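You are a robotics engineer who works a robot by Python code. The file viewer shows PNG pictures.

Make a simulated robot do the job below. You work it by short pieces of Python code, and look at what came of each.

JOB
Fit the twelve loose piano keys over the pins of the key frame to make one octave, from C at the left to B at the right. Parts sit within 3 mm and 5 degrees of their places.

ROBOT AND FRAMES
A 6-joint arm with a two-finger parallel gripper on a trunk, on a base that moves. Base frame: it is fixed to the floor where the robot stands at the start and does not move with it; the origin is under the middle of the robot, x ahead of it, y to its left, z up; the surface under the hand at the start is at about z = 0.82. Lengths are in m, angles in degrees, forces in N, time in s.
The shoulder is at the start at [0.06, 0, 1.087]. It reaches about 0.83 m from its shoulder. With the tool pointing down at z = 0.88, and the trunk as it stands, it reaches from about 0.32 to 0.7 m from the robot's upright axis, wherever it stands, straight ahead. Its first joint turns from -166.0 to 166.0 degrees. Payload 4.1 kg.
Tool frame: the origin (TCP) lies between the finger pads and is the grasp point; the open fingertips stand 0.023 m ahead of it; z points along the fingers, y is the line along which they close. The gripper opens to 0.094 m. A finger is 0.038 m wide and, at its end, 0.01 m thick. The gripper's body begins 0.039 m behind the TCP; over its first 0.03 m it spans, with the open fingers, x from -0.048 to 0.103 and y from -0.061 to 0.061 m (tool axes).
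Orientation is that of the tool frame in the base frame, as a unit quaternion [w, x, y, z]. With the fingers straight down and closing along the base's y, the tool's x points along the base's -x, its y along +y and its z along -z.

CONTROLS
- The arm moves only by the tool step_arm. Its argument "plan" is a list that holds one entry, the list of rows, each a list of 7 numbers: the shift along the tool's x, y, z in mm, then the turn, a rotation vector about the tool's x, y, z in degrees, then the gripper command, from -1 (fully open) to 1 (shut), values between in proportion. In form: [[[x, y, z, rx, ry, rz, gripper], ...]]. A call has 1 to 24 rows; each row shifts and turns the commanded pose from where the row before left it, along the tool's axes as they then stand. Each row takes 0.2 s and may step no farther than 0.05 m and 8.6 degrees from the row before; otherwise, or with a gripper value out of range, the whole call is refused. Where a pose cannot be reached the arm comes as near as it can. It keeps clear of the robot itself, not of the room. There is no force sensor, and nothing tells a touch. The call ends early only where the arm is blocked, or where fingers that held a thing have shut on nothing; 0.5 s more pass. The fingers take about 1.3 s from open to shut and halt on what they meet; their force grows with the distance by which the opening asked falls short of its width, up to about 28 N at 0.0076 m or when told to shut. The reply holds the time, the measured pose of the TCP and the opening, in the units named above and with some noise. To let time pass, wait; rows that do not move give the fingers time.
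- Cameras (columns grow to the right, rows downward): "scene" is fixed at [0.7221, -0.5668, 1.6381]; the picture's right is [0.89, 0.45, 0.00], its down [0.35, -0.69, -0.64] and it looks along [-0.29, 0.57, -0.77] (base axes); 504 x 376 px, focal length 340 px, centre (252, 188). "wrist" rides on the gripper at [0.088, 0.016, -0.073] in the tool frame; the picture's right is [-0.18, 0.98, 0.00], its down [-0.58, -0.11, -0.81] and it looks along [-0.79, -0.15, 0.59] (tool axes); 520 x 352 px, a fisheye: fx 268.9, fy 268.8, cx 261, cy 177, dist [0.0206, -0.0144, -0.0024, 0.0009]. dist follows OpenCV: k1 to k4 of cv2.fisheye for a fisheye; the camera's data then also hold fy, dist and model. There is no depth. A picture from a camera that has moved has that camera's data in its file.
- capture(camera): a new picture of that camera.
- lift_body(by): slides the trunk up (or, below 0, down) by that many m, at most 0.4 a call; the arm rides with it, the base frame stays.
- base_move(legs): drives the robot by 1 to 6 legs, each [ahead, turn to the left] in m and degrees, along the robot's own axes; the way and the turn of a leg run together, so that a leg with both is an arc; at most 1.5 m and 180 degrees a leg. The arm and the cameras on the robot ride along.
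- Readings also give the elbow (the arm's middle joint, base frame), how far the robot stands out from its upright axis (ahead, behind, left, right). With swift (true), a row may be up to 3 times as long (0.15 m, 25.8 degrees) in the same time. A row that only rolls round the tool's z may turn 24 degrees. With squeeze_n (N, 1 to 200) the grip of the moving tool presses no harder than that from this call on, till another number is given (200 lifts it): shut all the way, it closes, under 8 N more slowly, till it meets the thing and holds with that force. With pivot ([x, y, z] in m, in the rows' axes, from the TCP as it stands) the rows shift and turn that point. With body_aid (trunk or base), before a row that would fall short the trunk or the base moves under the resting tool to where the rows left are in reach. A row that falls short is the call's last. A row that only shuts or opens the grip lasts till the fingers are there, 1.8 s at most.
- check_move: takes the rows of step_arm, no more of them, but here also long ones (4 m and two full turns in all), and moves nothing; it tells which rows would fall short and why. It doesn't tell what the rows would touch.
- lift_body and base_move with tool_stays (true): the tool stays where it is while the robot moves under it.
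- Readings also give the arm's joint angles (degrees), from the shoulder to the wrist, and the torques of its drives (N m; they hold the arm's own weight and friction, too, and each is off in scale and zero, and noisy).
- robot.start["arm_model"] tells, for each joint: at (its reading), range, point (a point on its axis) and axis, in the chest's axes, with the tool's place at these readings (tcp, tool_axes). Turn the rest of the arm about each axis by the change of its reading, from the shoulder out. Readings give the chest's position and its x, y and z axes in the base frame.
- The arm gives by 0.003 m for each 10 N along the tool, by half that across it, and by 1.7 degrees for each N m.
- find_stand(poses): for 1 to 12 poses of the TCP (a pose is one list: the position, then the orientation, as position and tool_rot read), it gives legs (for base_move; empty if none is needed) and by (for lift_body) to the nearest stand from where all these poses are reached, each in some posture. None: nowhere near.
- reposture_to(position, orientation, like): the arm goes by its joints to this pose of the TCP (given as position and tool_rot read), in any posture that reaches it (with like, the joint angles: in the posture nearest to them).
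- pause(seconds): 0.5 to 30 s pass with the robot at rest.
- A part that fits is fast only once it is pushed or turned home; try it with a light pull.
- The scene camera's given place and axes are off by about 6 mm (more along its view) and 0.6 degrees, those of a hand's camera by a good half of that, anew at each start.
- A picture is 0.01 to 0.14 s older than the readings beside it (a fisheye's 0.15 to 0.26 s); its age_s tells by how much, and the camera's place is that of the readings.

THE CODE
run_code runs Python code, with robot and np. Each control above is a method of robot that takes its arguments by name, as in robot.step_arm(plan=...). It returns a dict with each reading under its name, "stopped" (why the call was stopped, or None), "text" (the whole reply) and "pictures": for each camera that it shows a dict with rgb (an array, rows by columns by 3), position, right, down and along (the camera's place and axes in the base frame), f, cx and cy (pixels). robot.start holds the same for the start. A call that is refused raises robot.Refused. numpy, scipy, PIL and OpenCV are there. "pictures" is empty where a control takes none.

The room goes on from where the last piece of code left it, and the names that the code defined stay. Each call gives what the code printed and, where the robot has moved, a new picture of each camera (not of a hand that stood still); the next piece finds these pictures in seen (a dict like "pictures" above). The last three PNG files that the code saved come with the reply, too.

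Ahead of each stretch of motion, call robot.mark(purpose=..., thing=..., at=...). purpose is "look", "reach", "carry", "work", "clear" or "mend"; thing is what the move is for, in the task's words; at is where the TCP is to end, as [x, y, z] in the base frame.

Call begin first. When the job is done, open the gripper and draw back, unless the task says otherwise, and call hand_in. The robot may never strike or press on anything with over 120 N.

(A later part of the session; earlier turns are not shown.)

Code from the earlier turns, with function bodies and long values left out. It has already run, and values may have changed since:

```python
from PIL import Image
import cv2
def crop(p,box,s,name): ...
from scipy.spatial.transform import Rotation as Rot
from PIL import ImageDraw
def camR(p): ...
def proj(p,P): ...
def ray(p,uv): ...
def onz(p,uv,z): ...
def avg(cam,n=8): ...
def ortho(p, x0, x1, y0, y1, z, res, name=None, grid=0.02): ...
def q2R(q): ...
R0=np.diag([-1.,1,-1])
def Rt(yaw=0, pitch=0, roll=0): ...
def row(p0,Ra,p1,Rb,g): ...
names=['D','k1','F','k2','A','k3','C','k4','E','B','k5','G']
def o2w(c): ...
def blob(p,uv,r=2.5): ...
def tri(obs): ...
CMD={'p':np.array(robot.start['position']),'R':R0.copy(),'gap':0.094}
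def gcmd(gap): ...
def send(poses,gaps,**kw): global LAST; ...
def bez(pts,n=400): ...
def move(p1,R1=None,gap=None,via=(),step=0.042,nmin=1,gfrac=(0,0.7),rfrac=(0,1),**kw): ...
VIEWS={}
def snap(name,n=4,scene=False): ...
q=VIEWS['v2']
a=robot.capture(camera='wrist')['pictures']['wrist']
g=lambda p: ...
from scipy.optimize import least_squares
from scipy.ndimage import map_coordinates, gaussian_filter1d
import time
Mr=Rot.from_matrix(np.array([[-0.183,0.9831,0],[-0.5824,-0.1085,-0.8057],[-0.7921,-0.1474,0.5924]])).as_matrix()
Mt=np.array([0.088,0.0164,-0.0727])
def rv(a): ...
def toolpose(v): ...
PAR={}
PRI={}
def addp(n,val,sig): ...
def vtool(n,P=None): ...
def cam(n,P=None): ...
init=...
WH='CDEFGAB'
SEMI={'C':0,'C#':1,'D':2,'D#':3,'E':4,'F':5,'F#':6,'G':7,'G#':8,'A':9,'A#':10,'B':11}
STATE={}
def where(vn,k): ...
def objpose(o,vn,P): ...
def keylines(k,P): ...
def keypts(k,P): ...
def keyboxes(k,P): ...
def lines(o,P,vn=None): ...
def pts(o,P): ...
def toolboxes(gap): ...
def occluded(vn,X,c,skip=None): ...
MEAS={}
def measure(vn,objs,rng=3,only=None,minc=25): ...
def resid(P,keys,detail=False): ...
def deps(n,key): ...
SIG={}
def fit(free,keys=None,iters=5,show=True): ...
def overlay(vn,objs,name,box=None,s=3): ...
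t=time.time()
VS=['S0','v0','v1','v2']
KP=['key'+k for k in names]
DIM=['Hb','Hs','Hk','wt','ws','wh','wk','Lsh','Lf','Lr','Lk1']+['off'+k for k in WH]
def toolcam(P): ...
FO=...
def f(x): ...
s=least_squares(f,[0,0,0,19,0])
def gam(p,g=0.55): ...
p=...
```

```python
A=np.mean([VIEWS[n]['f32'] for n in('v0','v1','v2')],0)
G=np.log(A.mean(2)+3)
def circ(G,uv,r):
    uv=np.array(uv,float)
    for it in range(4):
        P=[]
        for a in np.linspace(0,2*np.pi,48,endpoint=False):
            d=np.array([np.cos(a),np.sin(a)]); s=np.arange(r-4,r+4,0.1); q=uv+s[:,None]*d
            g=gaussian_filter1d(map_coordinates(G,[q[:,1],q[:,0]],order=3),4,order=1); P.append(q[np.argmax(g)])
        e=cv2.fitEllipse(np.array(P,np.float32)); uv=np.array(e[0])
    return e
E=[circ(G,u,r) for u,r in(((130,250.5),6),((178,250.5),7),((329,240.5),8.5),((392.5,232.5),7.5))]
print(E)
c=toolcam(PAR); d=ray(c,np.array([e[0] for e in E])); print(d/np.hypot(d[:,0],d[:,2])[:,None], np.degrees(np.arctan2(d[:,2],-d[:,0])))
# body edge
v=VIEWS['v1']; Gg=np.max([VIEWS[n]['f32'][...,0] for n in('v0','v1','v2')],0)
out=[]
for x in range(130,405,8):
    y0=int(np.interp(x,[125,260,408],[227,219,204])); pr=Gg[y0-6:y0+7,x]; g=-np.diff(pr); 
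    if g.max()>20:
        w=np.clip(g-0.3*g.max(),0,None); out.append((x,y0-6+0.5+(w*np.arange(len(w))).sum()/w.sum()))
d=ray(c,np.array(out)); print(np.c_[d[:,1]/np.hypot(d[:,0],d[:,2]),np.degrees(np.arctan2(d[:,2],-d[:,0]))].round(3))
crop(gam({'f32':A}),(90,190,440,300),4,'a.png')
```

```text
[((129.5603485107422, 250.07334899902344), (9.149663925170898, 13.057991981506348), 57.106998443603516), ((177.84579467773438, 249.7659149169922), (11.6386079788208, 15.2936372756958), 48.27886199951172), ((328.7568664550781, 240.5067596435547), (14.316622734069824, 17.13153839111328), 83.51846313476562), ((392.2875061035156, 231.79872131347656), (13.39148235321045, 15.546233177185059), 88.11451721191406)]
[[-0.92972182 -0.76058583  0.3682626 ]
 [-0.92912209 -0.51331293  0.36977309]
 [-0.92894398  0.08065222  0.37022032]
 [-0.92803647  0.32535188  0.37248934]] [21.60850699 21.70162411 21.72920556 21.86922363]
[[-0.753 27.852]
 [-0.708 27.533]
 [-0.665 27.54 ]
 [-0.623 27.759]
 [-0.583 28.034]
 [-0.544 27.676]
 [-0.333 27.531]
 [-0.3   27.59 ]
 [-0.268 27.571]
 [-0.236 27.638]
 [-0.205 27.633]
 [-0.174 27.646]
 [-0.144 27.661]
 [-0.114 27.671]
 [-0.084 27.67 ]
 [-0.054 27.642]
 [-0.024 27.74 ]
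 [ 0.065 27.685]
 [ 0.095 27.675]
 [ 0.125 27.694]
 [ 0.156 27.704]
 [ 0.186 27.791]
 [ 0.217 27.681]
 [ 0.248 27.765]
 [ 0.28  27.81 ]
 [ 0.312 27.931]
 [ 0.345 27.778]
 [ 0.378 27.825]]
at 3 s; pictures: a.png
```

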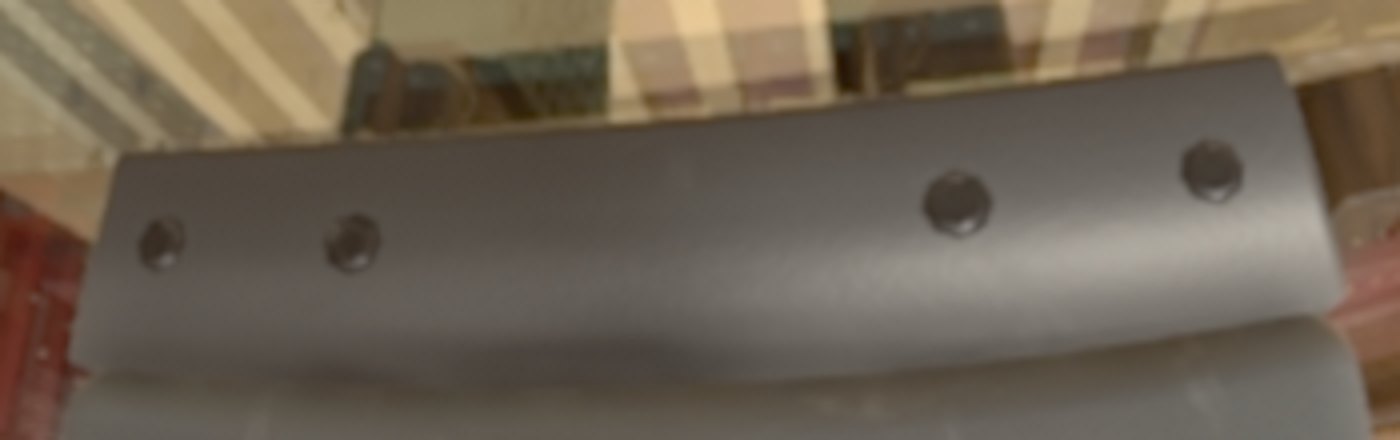

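```python
PRI['mount']=(np.array([4.2,-0.7,-1.8,0,0,0]),np.array([.3,.3,.3,.4,.4,.4]))
def addview(n):
    v=VIEWS[n]; p,R=toolpose(v)
    m=np.r_[(v['tcp']-p)*500,Rot.from_matrix(v['Rtool']@R.T).as_rotvec(degrees=True)/2]
    old=PAR.get('d'+n); addp('d'+n,m,[.9,.9,.9,.15,.15,.15])
    if old is not None: PAR['d'+n]=old
for n in('v0','v1','v2'): addview(n)
addp('dk',20,3)
_kl=keylines
def keylines(k,P):
    L=_kl(k,P)
    if k not in WH:
        g=lambda n:P[n][0]; x=g('Lr')-g('dk')
        L['end']=((x,-2,g('Hs')),(x,2,g('Hs')),(1,0,0),1)
        for s,t in((1,'L'),(-1,'R')): L['st'+t]=((g('Lb')+12,s*g('ws')/2,g('Hs')),(x-35,s*g('ws')/2,g('Hs')),(0,s,0),1)
    return L
DIM.append('dk')
for vn in VS: measure(vn,names,rng=2.5)
fit(KP+['mount','scene','zmat','bias','dv0','dv1','dv2']+DIM,show=['mount','scene','zmat','dv0','dv1','dv2','keyB','dk','Lf','Lr'])
def grasp_pose(k,d,depth):
    p,R=objpose(k,'v0',PAR); H=PAR['Hw' if k in WH else 'Hk'][0]
    return p+R@np.array([-d,0,H-depth+23])/1000,R@R0
def to_cmd(vn,p,R):
    # command that takes the tool from its fitted pose in view vn to (p,R)
    pv,Rv=vtool(vn); pc,Rc=VIEWS[vn]['cmd']
    return pc+(p-pv),R@Rv.T@Rc
def report(n):
    v=VIEWS[n]; p,R=vtool(n); print(n,'tool',(p*1000).round(1),'fit-cmd',((p-v['cmd'][0])*1000).round(2),Rot.from_matrix(R@v['cmd'][1].T).as_rotvec(degrees=True).round(2),'fit-read',(PAR['d'+n]-PRI['d'+n][0]).round(2))
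for n in('v0','v1','v2'): report(n)
p,R=grasp_pose('B',58,10); print(p)
move(p+[0.002,0,0.035],R,via=[p+[0.002,0,0.06]],step=0.03); snap('v3'); addview('v3')
def local(vn,objs,free=(),rngs=(6,3,2),show=False):
    for rg in rngs:
        measure(vn,objs,rng=rg); fit(['d'+vn]+list(free),[k for k in MEAS if k[0]==vn],show=(list(free) if rg==rngs[-1] else False))
    report(vn)
local('v3',names)
overlay('v3',names,'a.png')
```

```text
n 5289 median px 0.079 rms 0.18
  mount [ 4.19 -0.72 -1.8   0.06 -0.19  0.03] +- [0.3  0.3  0.3  0.09 0.09 0.19]
  scene [ 4.4  -1.38  3.07  0.1   0.24 -0.02] +- [2.43 2.2  2.14 0.07 0.08 0.19]
  zmat [822.21] +- [1.02]
  dv0 [-0.72  0.53 -0.49  0.14 -0.1  -0.07] +- [0.7  0.72 0.57 0.09 0.09 0.09]
  dv1 [ 0.68 -1.33  1.65 -0.07 -0.09  0.2 ] +- [0.52 0.52 0.52 0.09 0.09 0.09]
  dv2 [ 0.12 -0.17  0.46 -0.09  0.27 -0.02] +- [0.68 0.7  0.57 0.09 0.09 0.09]
  keyB [519.35  47.49  -9.06] +- [1.   0.98 0.19]
  dk [20.97] +- [0.27]
  Lf [159.7] +- [0.54]
  Lr [202.17] +- [0.71]
v0 tool [ 378.  -259.7 1070.7] fit-cmd [-0.22  1.33 -0.89] [ 0.15 -0.1  -0.07] fit-read [-0.47  0.93 -0.69  0.15 -0.1  -0.07]
v1 tool [ 409.8 -111.  1022.3] fit-cmd [-2.17 -1.02  2.27] [-0.26  0.02  0.06] fit-read [ 0.86 -1.17  1.01 -0.06 -0.15  0.17]
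v2 tool [444.3  13.3 953. ] fit-cmd [-3.72 -1.69 -1.95] [-0.04  0.33 -0.08] fit-read [-0.4   0.02 -0.35 -0.07  0.24 -0.09]
[0.46207636 0.05662026 0.85871389]
t 4.3 n 4 stop None pos [0.4633, 0.0565, 0.8922] err mm [-0.8 -0.1 -1.5] rot err [0.   0.   0.11] gap 0.0268 tq [-0.19, -15.35, -0.83, -6.37, 0.08, 0.08, -0.12]
v3 cam in tool(meas) [ 88.71  16.91 -71.1 ] cam in tool(cmd) [ 89.49  16.49 -69.59]
v3 tool [465.  60. 890.] fit-cmd [ 0.88  3.39 -3.74] [ 0.02 -0.04  0.01] fit-read [ 1.98  3.37 -1.48  0.07 -0.02 -0.04]
at 4 s; pictures: scene, wrist, a.png
```

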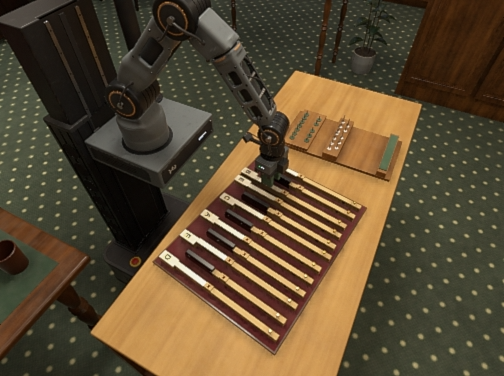

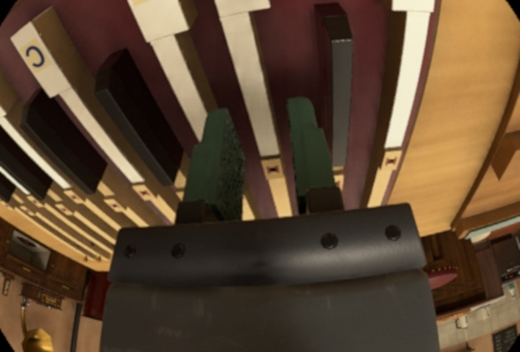

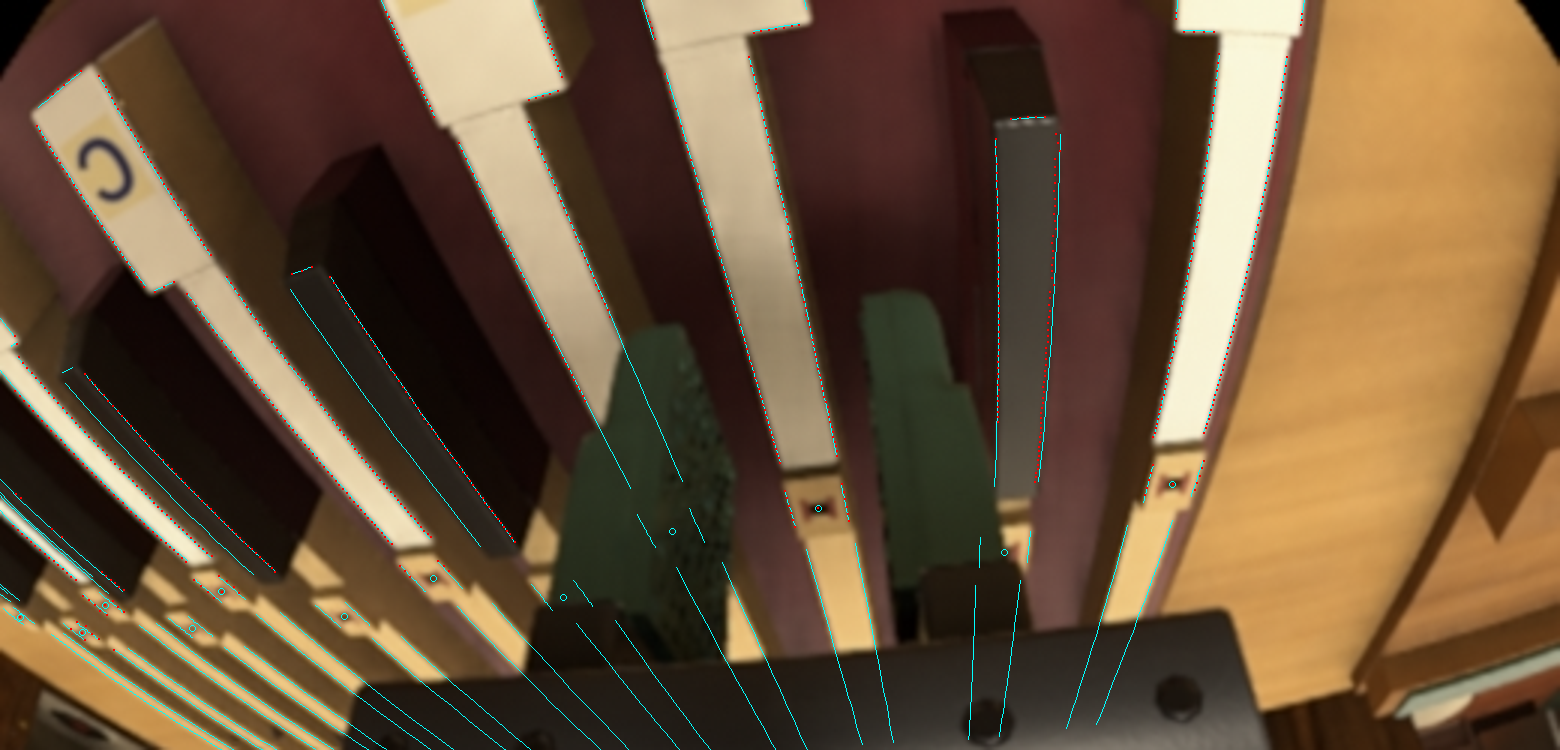

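```python
LAST=robot.pause(seconds=0.5); print(LAST['text'])
snap('v3b'); addview('v3b'); local('v3b',names)
print(VIEWS['v3']['joints'])
VS+=['v3b']
for k in [k for k in MEAS if k[0]=='v3']: MEAS.pop(k)
fit(KP+['mount','scene','zmat','bias','dv0','dv1','dv2','dv3b']+DIM)
for n in VS[1:]: report(n)
```

```text
time_s: 4.8
position: [0.4635, 0.0576, 0.8914]
tool_rot: [0.0, 0.078, 0.997, 0.0]
finger_gap: 0.0268
joint angles: [-8.0, 31.8, 0.0, 115.6, 0.0, 32.6, 17.0]
joint torques: [0.17, -16.14, -0.34, -5.39, -0.04, 0.02, -0.08]
elbow: [0.253, 0.0274, 1.3316]
trunk travel left (down, up): [-0.517, 0.073]
robot x, y, heading: [-0.0035, 0.0013, -0.1]
stands out: [0.513, 0.255, 0.276, 0.268]
chest position: [0.0001, 0.001, 1.0873]
chest axes: [[1.0, 0.0, 0.0], [0.0, 1.0, -0.0001], [0.0, 0.0001, 1.0]]
v3b cam in tool(meas) [ 88.46  15.33 -71.6 ] cam in tool(cmd) [ 89.21  16.03 -69.29]
v3b tool [464.8  60.2 889.3] fit-cmd [ 0.72  3.61 -4.42] [ 0.11 -0.16 -0.01] fit-read [ 1.63  3.22 -1.57  0.12 -0.16 -0.08]
[-8.0, 31.8, 0.0, 115.7, -0.1, 32.6, 17.0]
n 6219 median px 0.079 rms 0.198
  keyD [ 470.62 -307.33   -8.95] +- [0.97 0.93 0.16]
  keyk1 [ 492.34 -270.55   -9.04] +- [0.92 0.89 0.16]
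  keyF [ 481.74 -223.71   -8.93] +- [0.83 0.8  0.16]
  keyk2 [ 507.79 -190.68   -9.01] +- [0.82 0.79 0.16]
  keyA [ 493.28 -148.42   -8.93] +- [0.74 0.72 0.16]
  keyk3 [ 520.23 -111.62   -9.03] +- [0.76 0.74 0.16]
  keyC [511.92 -64.51  -8.93] +- [0.72 0.71 0.16]
  keyk4 [532.65 -32.56  -8.97] +- [0.76 0.75 0.16]
  keyE [514.62  10.54  -8.94] +- [0.74 0.74 0.16]
  keyB [517.97  46.47  -8.96] +- [0.78 0.77 0.16]
  keyk5 [551.22  86.15  -9.07] +- [0.88 0.88 0.16]
  keyG [536.81 130.26  -9.01] +- [0.91 0.91 0.16]
  mount [ 4.18 -0.72 -1.79 -0.   -0.23 -0.01] +- [0.3  0.3  0.3  0.08 0.08 0.17]
  scene [ 1.62  0.66 -0.33  0.15  0.21  0.02] +- [2.19 1.93 1.89 0.07 0.07 0.16]
  zmat [823.91] +- [0.8]
  bias [0.4  0.34] +- [0.02 0.01]
  dv0 [-0.57  0.72 -0.79  0.12 -0.06 -0.06] +- [0.7  0.69 0.53 0.08 0.08 0.08]
  dv1 [ 0.41 -2.    1.81 -0.1  -0.06  0.22] +- [0.47 0.46 0.46 0.08 0.08 0.07]
  dv2 [-0.51 -1.47  1.14 -0.12  0.31  0.02] +- [0.52 0.51 0.46 0.07 0.08 0.08]
  dv3b [ 1.25  2.36  0.01  0.09 -0.11 -0.02] +- [0.6  0.6  0.52 0.08 0.08 0.08]
  Hb [26.75] +- [0.05]
  Hs [21.64] +- [0.08]
  Hk [34.73] +- [0.05]
  wt [12.49] +- [0.06]
  ws [12.65] +- [0.07]
  wh [22.32] +- [0.08]
  wk [9.49] +- [0.05]
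  Lsh [109.06] +- [0.3]
  Lf [158.74] +- [0.44]
  Lr [200.81] +- [0.6]
  Lk1 [121.2] +- [0.34]
  offC [-4.85] +- [0.07]
  offD [-0.99] +- [0.12]
  offE [2.99] +- [0.05]
  offF [-6.74] +- [0.1]
  offG [-3.04] +- [0.08]
  offA [1.03] +- [0.1]
  offB [4.9] +- [0.06]
  dk [20.85] +- [0.26]
v0 tool [ 378.1 -259.5 1070.4] fit-cmd [-0.07  1.52 -1.19] [ 0.13 -0.06 -0.06] fit-read [-0.32  1.12 -0.99  0.13 -0.06 -0.06]
v1 tool [ 409.6 -111.7 1022.4] fit-cmd [-2.44 -1.7   2.42] [-0.29  0.04  0.08] fit-read [ 0.59 -1.85  1.17 -0.08 -0.13  0.19]
v2 tool [443.7  12.  953.7] fit-cmd [-4.35 -2.98 -1.27] [-0.07  0.37 -0.04] fit-read [-1.03 -1.28  0.33 -0.1   0.28 -0.05]
v3b tool [464.1  58.8 890.3] fit-cmd [ 0.    2.17 -3.39] [ 0.06 -0.11  0.  ] fit-read [ 0.91  1.78 -0.53  0.08 -0.11 -0.07]
at 5 s; pictures: scene, wrist
```

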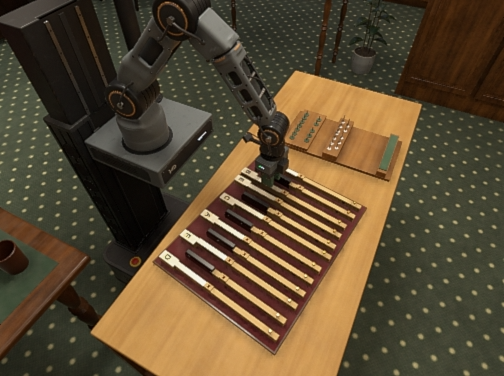

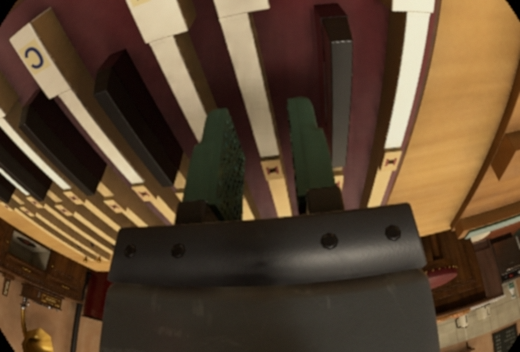

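```python
for n,d in(('v1',(0.21,0.92,-0.32)),('v2',(0.25,0.86,-0.45))):
    m,s=PRI['d'+n]; m[:3]-=3*np.array(d); s[:]=[1.5,2,1.5,.25,.25,.25]
for n in('v0','v3b'): PRI['d'+n][1][:]=[.6,.6,.6,.1,.1,.1]
fit(KP+['mount','scene','zmat','bias','dv0','dv1','dv2','dv3b']+DIM,show=['mount','scene','zmat','keyB','Lf','Lsh','wt','wh'])
for n in VS[1:]: report(n)
def addview(n):
    v=VIEWS[n]; p,R=toolpose(v)
    m=np.r_[(v['tcp']-p)*500,Rot.from_matrix(v['Rtool']@R.T).as_rotvec(degrees=True)/2]
    addp('d'+n,m,[.6,.6,.6,.1,.1,.1])
NOW={}
def look(n,wait=True,scene=False):
    global LAST
    if wait: LAST=robot.pause(seconds=0.5)
    p=avg('wrist',4); p['tcp']=np.array(LAST['position']); p['Rtool']=q2R(LAST['tool_rot']); p['gap']=LAST['finger_gap']; p['cmd']=(CMD['p'].copy(),CMD['R'].copy()); p['joints']=LAST['joint angles']; p['tq']=LAST['joint torques']
    VIEWS[n]=p; addview(n); STATE[n]=dict(NOW)
    if not wait: PRI['d'+n][1][:]=[2,2,2,.25,.25,.25]
    if scene: VIEWS['S'+n]=avg('scene',10); STATE['S'+n]=dict(NOW)
def inhand(vn,k):
    p,R=vtool(vn); Rb=R@R0; q,Q=objpose(k,vn,PAR)
    return np.r_[Rb.T@(q-p)*1000,Rot.from_matrix(Rb.T@Q).as_rotvec(degrees=True)]
p,R=grasp_pose('B',58,10)
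move(*to_cmd('v3b',p,R),step=0.015)
look('v4'); local('v4',names); print('key in hand frame',inhand('v4','B').round(2))
overlay('v4',names,'a.png')
```

```text
n 6219 median px 0.079 rms 0.198
  mount [ 4.18 -0.71 -1.79 -0.08 -0.28 -0.08] +- [0.3  0.3  0.3  0.07 0.07 0.14]
  scene [ 1.84  0.76 -0.42  0.15  0.2   0.14] +- [1.91 1.56 1.6  0.07 0.07 0.13]
  zmat [824.98] +- [0.66]
  keyB [517.24  45.27  -8.83] +- [0.67 0.68 0.13]
  Lf [158.51] +- [0.34]
  Lsh [108.9] +- [0.24]
  wt [12.48] +- [0.05]
  wh [22.29] +- [0.07]
v0 tool [ 378.3 -260.8 1071. ] fit-cmd [ 0.06  0.23 -0.63] [ 0.05 -0.02 -0.02] fit-read [-0.19 -0.17 -0.43  0.05 -0.02 -0.02]
v1 tool [ 409.3 -113.2 1023.1] fit-cmd [-2.65 -3.18  3.07] [-0.36  0.1   0.14] fit-read [ 1.   -0.57  0.85 -0.15 -0.07  0.25]
v2 tool [443.1  10.4 954.5] fit-cmd [-4.88 -4.56 -0.52] [-0.14  0.44  0.01] fit-read [-0.81 -0.27 -0.27 -0.16  0.35 -0.  ]
v3b tool [463.4  57.2 891.2] fit-cmd [-0.67  0.58 -2.55] [-0.01 -0.04  0.05] fit-read [ 0.24  0.18  0.31  0.01 -0.04 -0.02]
t 5.8 n 3 stop None pos [0.4593, 0.0529, 0.861] err mm [-1.3 -0.7 -3. ] rot err [-0.01 -0.04 -0.06] gap 0.0268 tq [0.16, -16.32, -0.48, -5.3, -0.09, 0.15, -0.03]
v4 tool [459.5  53.2 861.7] fit-cmd [-1.13 -0.37 -2.33] [ 0.02 -0.05 -0.05] fit-read [-0.3   0.68  0.16  0.07  0.01  0.09]
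key in hand frame [ 58.31   1.1  -36.72  -0.03  -0.     0.11]
at 6 s; pictures: scene, wrist, a.png
```

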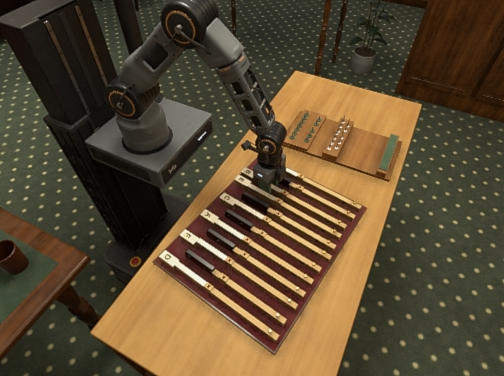

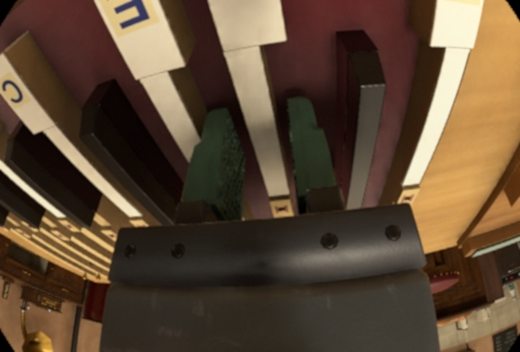

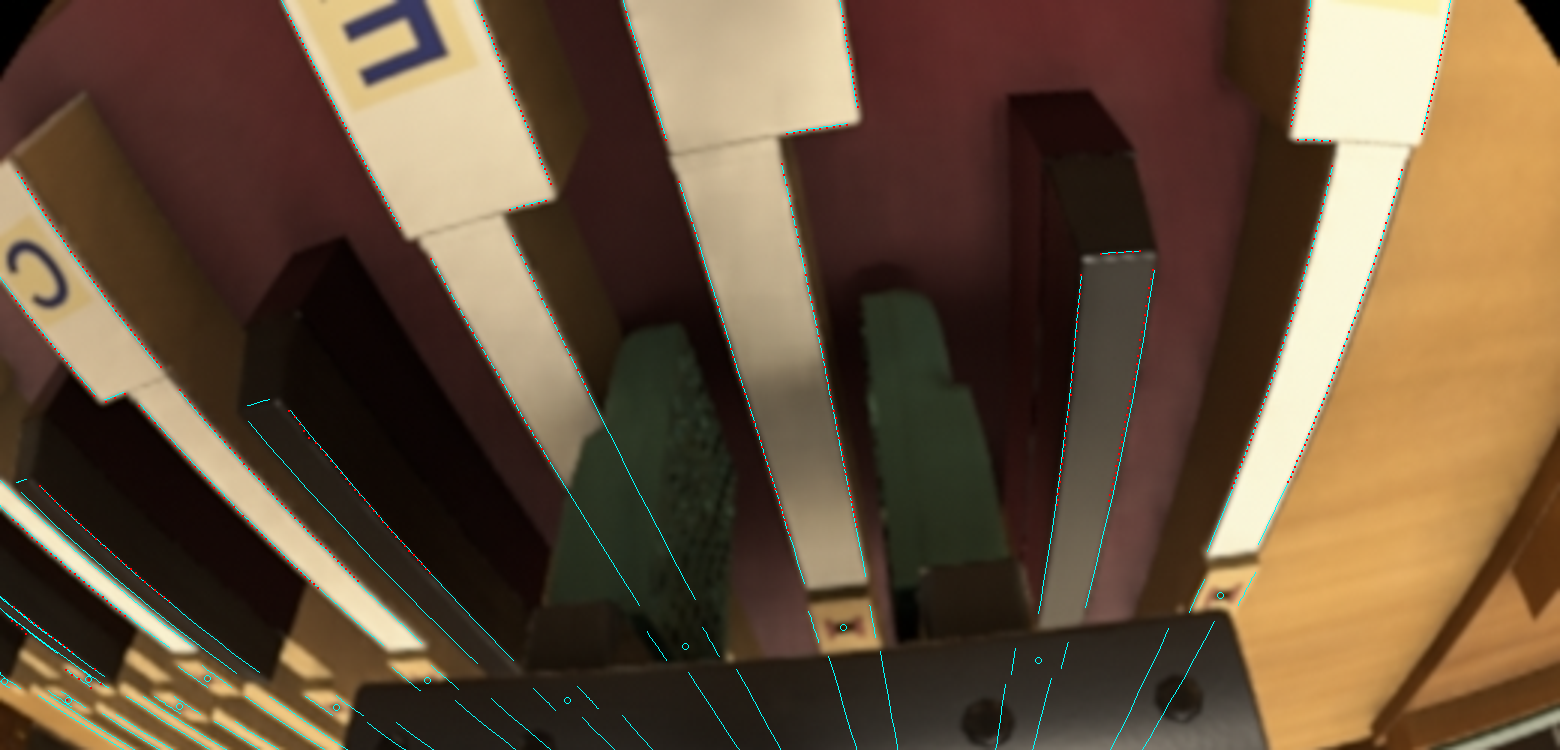

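```python
VS.append('v4')
def grip(gap,**kw): return send([(CMD['p'],CMD['R'])],[gap],**kw)
h0=inhand('v4','B')
grip(0.0)
addp('handB5',h0,[1,2,1,3,2,2]); NOW['B']='handB5'; PAR['handB5'][1]=0
look('v5'); local('v5',names,['handB5'])
robot.mark(purpose='carry',thing='B key',at=[0.52,0.28,0.89])
move(CMD['p']+[0.005,0.02,0.085],Rt(-8),via=[CMD['p']+[0,0,0.07]],step=0.03,rfrac=(0.5,1))
addp('handB6',PAR['handB5'],[1,1,2,3,3,2]); NOW['B']='handB6'
look('v6',scene=True); local('v6',names,['handB6'])
overlay('v5',names,'a.png');overlay('v6',names,'b.png');overlay('Sv6',['B'],'c.png',(220,100,400,240),6)
```

```text
t 7.0 n 1 stop None pos [0.4595, 0.053, 0.8614] err mm [-1.1 -0.6 -2.6] rot err [-0.01 -0.04 -0.06] gap 0.0116 tq [-0.26, -16.16, -0.95, -5.04, -0.05, 0.09, -0.04]
n 696 median px 0.142 rms 0.28
  handB5 [ 58.2    0.06 -36.72   0.61  -0.07  -0.01] +- [0.26 0.65 0.87 1.29 0.42 0.11]
v5 tool [459.5  53.3 861.8] fit-cmd [-1.13 -0.26 -2.25] [ 0.01 -0.04 -0.04] fit-read [-0.3   0.71  0.23  0.06  0.01  0.11]
t 9.0 n 5 stop None pos [0.4647, 0.0737, 0.9509] err mm [-0.9  0.1  1.9] rot err [-0.   -0.   -0.26] gap 0.0117 tq [-0.69, -14.46, -0.6, -6.52, 0.1, -0.05, -0.03]
n 1175 median px 0.095 rms 0.188
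  handB6 [ 58.19   0.33 -35.85   0.63  -0.35   0.07] +- [0.28 0.65 1.28 1.2  0.62 0.14]
v6 tool [464.4  74.  949.2] fit-cmd [-1.2   0.38  0.22] [ 0.03  0.17 -0.21] fit-read [ 0.29  0.63 -0.53  0.04  0.11 -0.04]
at 9 s; pictures: scene, wrist, a.png, b.png, c.png
```

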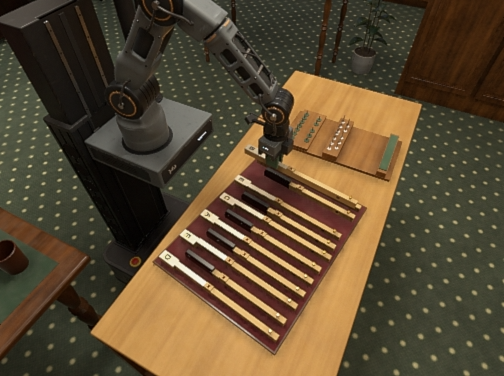

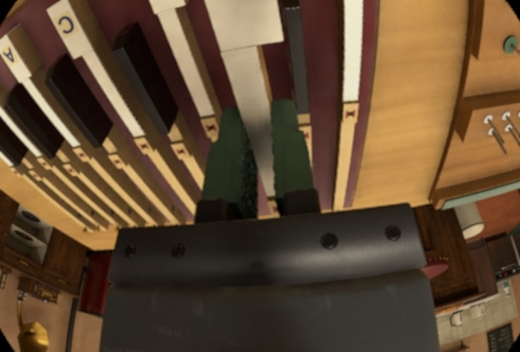

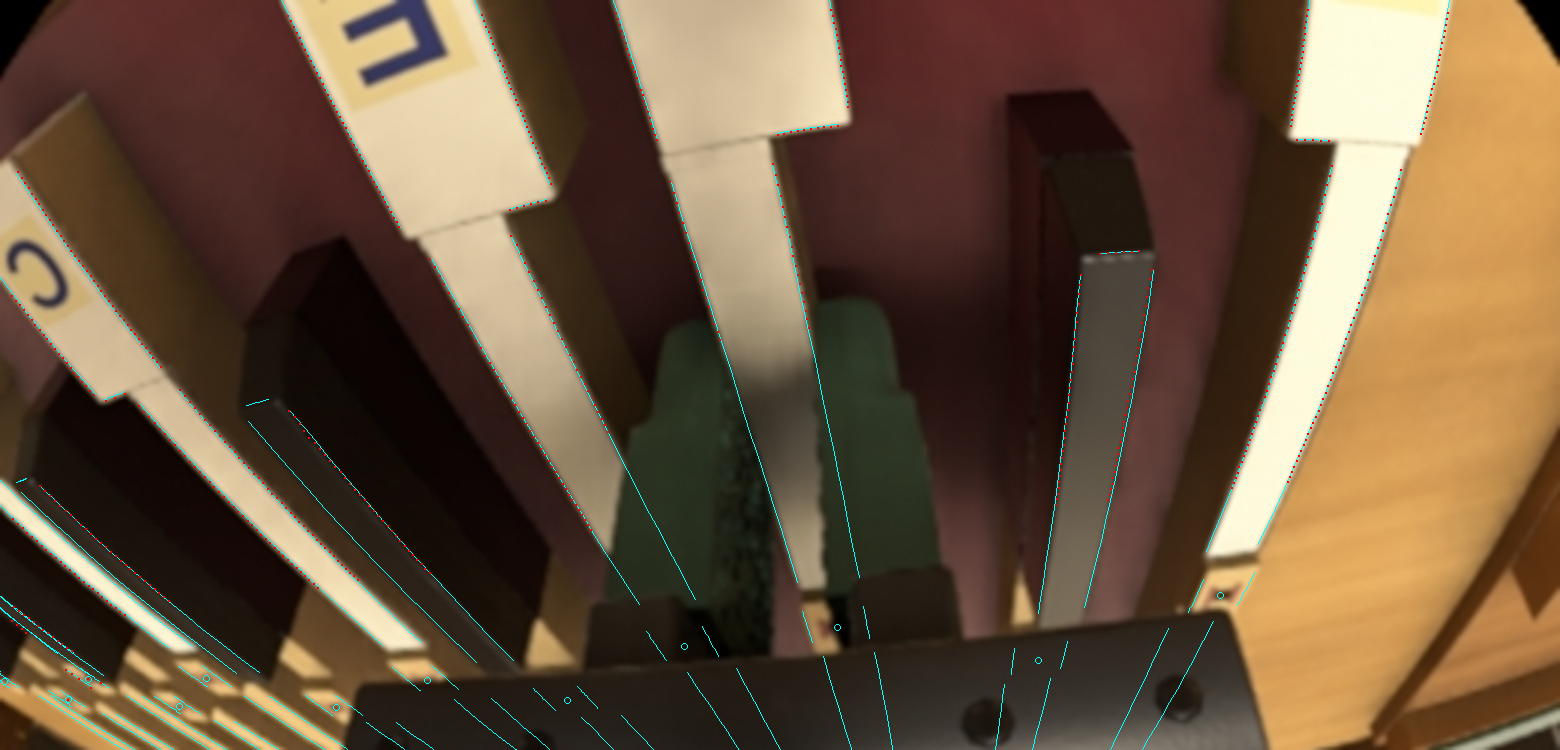

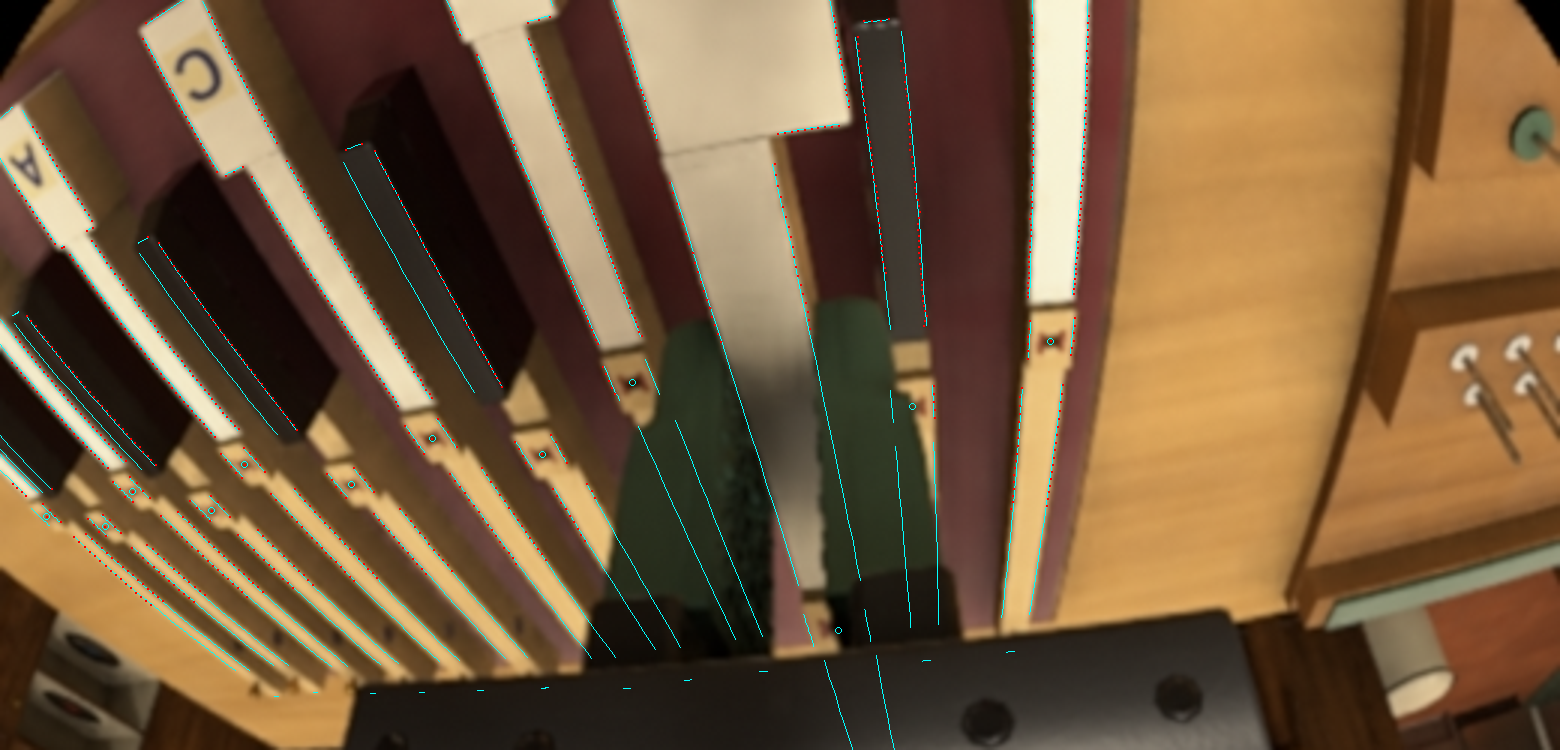

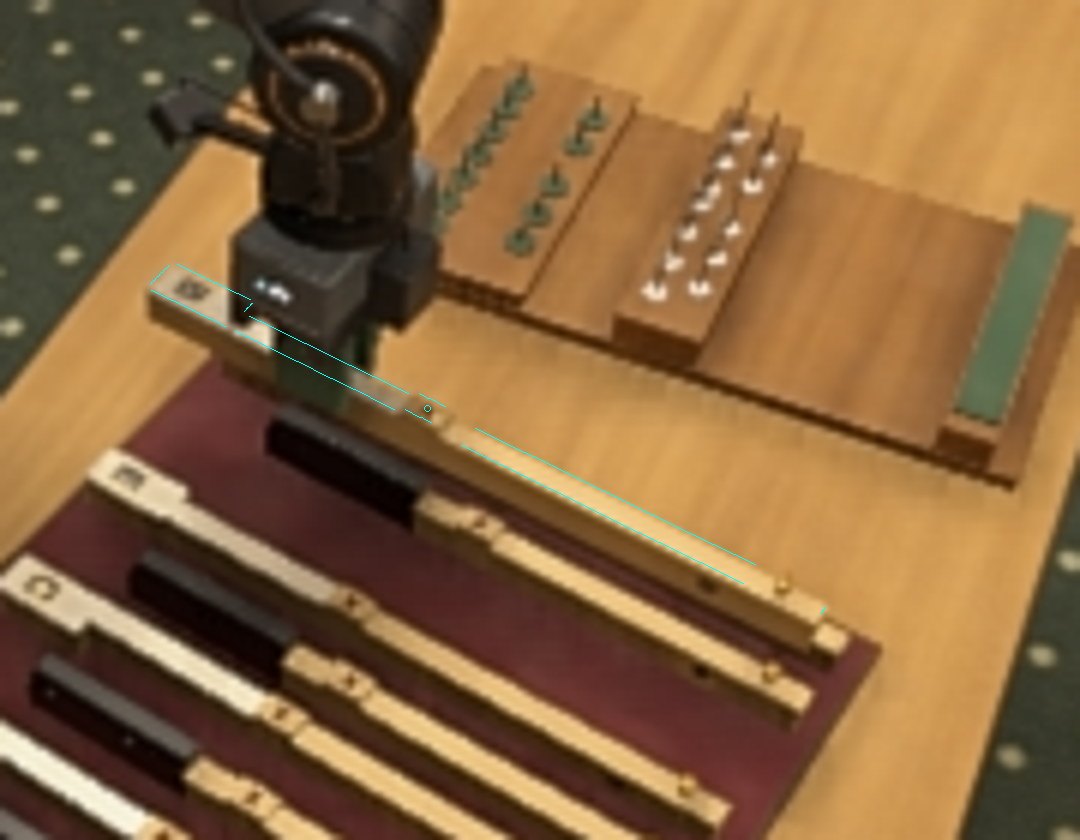

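```python
addp('handB',[58.25,0,-36.72,0,0,0],[.3,.2,.2,.2,.2,.1]); NOW['B']='handB'
for n in('v5','v6','Sv6'): STATE[n]['B']='handB'
VS+=['v5','v6']
move([0.487,0.195,0.957],Rt(-2))
look('v7',scene=True)
crop(VIEWS['v7'],(260,0,520,230),6,'a.png')
ortho(cam('v7'),0.42,0.66,0.23,0.46,0.853,0.0002,'b.png',0.01)
ortho(cam('S0'),0.42,0.66,0.23,0.46,0.853,0.0002,'c.png',0.01)
```

```text
t 10.8 n 4 stop stopped in row 4: the held thing left the tool; the commanded pose is now the measured one pos [0.4887, 0.1967, 0.9578] err mm [1.7 1.7 0.8] rot err [-0.23 -0.11  0.17] gap 0.0 tq [-0.09, -16.94, -0.61, -6.76, 0.05, 0.0, -0.15]
at 11 s; pictures: scene, wrist, a.png, b.png, c.png
```

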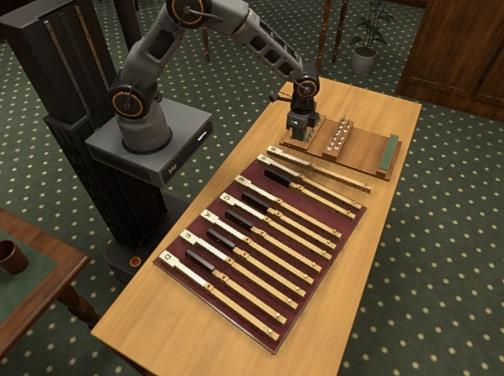

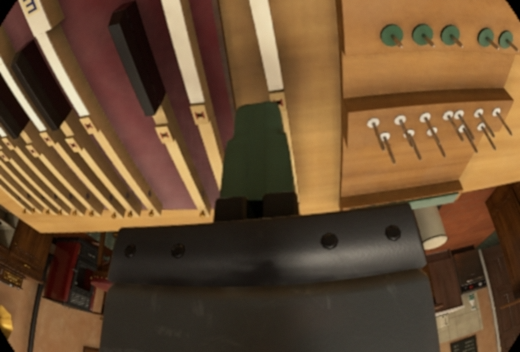

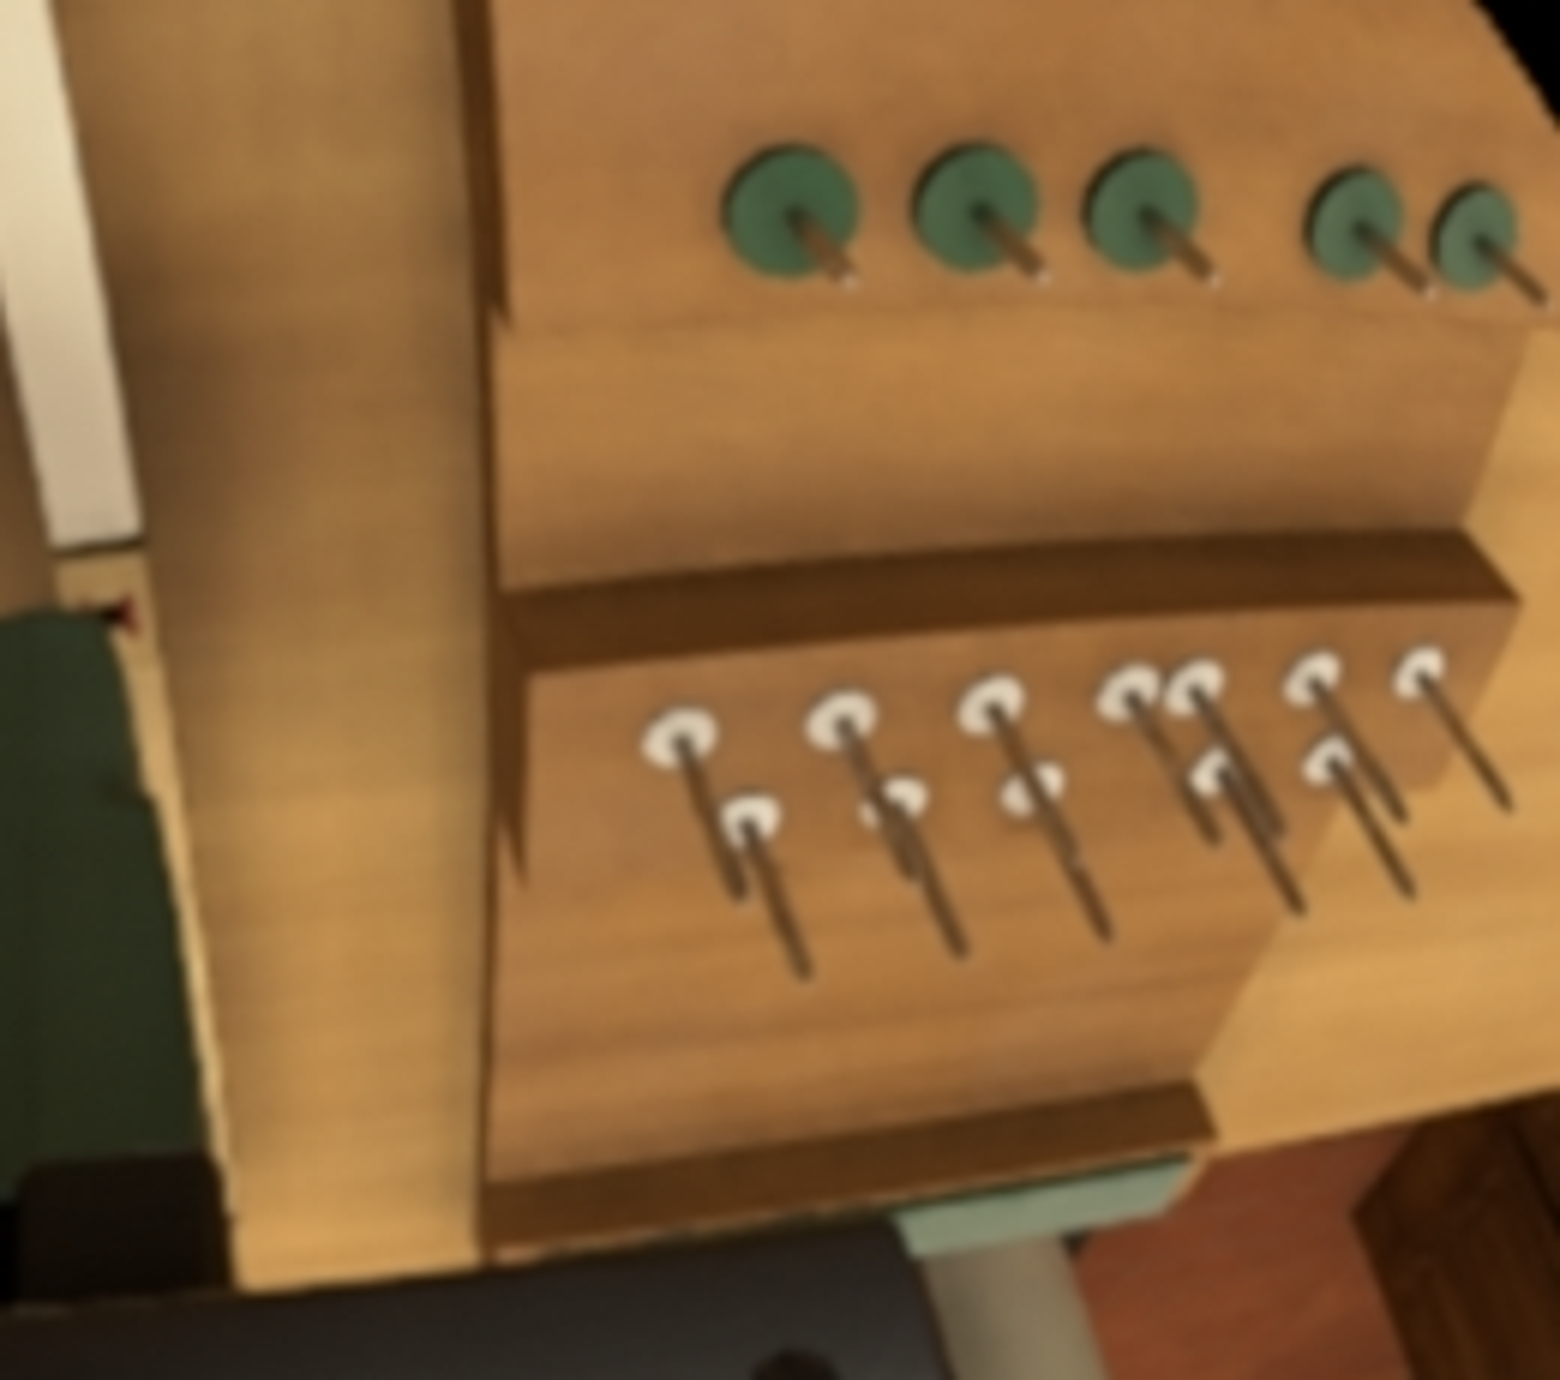

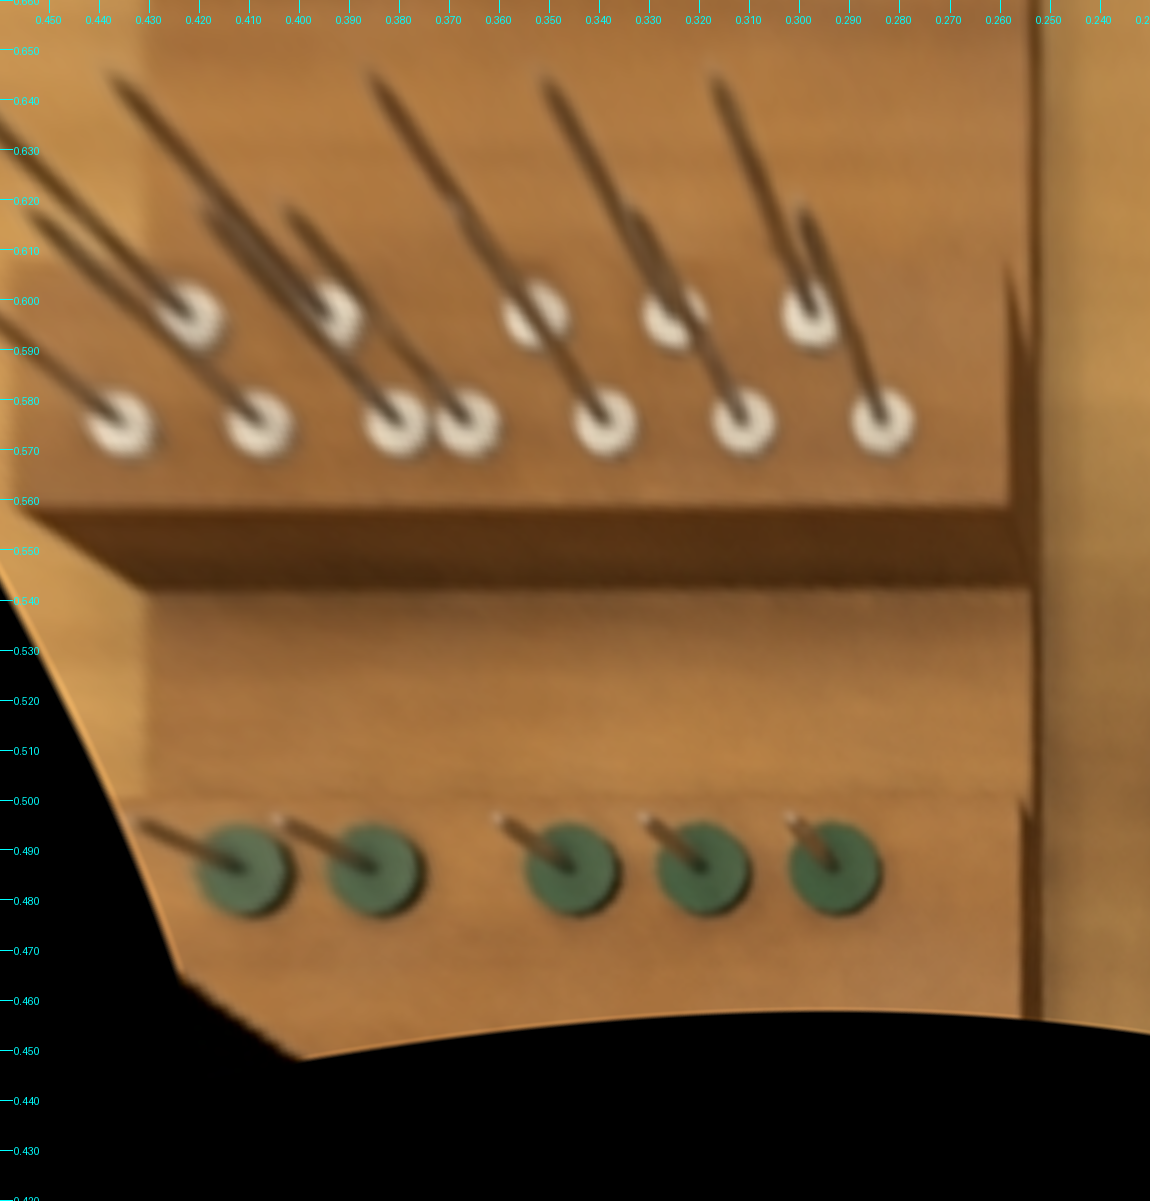

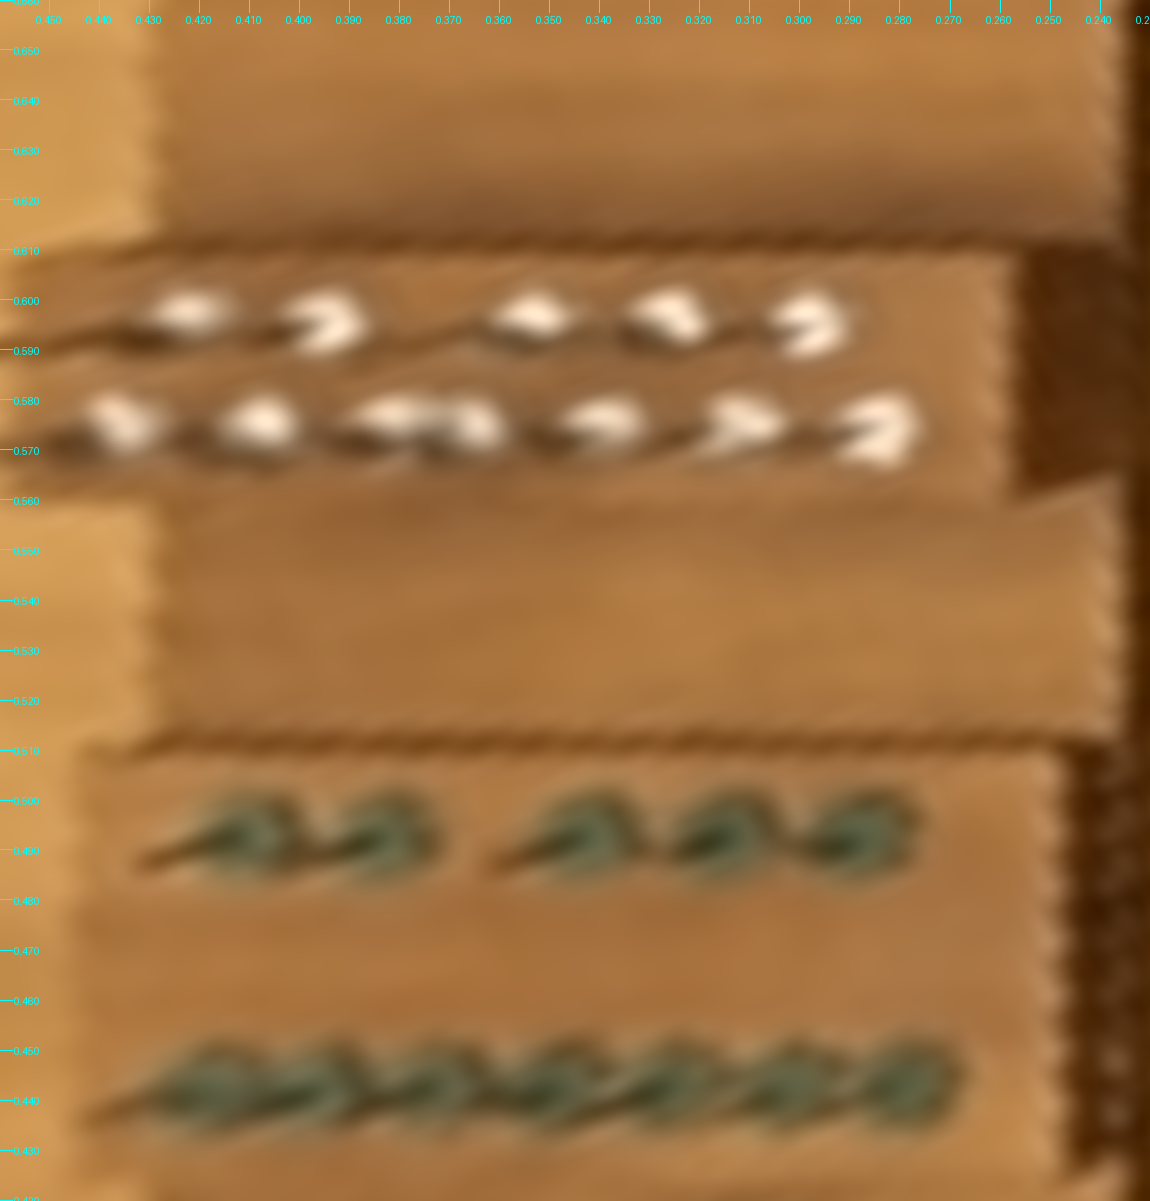

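```python
CMD['p']=np.array(LAST['position']); CMD['R']=q2R(LAST['tool_rot']); VIEWS['v7']['cmd']=(CMD['p'].copy(),CMD['R'].copy())
c=cam('v7'); h=onz(c,(260+105/6,612/6),0.849); a=onz(c,(260+95/6,540/6),0.845); b=onz(c,(260+(-3)/6,0),0.845); print(h,a,b,np.degrees(np.arctan2(*(a-b)[1::-1])))
addp('setB7',[h[0]*1000,h[1]*1000,822,0,0,np.degrees(np.arctan2(*(a-b)[1::-1]))],[5,5,3,.05,.05,3]); NOW['B']='setB7'
for n in('v7','Sv7'): STATE[n]['B']='setB7'
local('v7',names,['setB7'])
measure('Sv7',names,rng=2.5)
keys=[k for k in MEAS if k[0] in('v7','Sv7')]
fit(['setB7','dv7'],keys)
res=resid(PAR,keys,True)
for k in names: print(k,[np.round(np.median(np.abs(np.concatenate([r for r,q in zip(res,keys) if q[1]==k and q[0]==v] or [[0]]))),2) for v in('v7','Sv7')],end=' ')
overlay('v7',names,'a.png');crop(VIEWS['Sv7'],(240,100,400,220),8,'b.png')
d=np.abs(VIEWS['v5']['f32']/VIEWS['v5']['f32'][5:30,225:265].mean()-VIEWS['v6']['f32']/VIEWS['v6']['f32'][5:30,225:265].mean())
crop(np.hstack([gam(VIEWS['v5'])[:220,190:320],gam(VIEWS['v6'])[:220,190:320]]),(0,0,260,220),6,'c.png')
```

```text
[0.53998618 0.19829938 0.849     ] [0.53001335 0.1988113  0.845     ] [0.45081002 0.20237415 0.845     ] -2.5756300883176393
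n 972 median px 0.091 rms 0.154
  setB7 [539.98 197.99 813.69  -0.    -0.    -2.14] +- [5.   0.22 1.28 0.05 0.05 0.08]
v7 tool [488.9 196.5 957.3] fit-cmd [ 0.25  0.11 -0.49] [-0.02  0.07 -0.13] fit-read [ 0.56  0.21 -0.74 -0.01  0.09 -0.07]
n 2086 median px 0.089 rms 0.151
  setB7 [543.74 198.02 816.71  -0.    -0.02  -2.18] +- [0.47 0.1  0.24 0.05 0.05 0.07]
  dv7 [ 0.83  0.32 -0.93  0.02  0.1   0.01] +- [0.16 0.05 0.15 0.02 0.04 0.03]
D [np.float64(0.0), np.float64(0.09)] k1 [np.float64(0.0), np.float64(0.06)] F [np.float64(0.07), np.float64(0.06)] k2 [np.float64(0.09), np.float64(0.07)] A [np.float64(0.11), np.float64(0.06)] k3 [np.float64(0.12), np.float64(0.08)] C [np.float64(0.07), np.float64(0.07)] k4 [np.float64(0.13), np.float64(0.08)] E [np.float64(0.09), np.float64(0.08)] B [np.float64(0.17), np.float64(0.22)] k5 [np.float64(0.14), np.float64(0.12)] G [np.float64(0.08), np.float64(0.16)]
at 11 s; pictures: a.png, b.png, c.png
```

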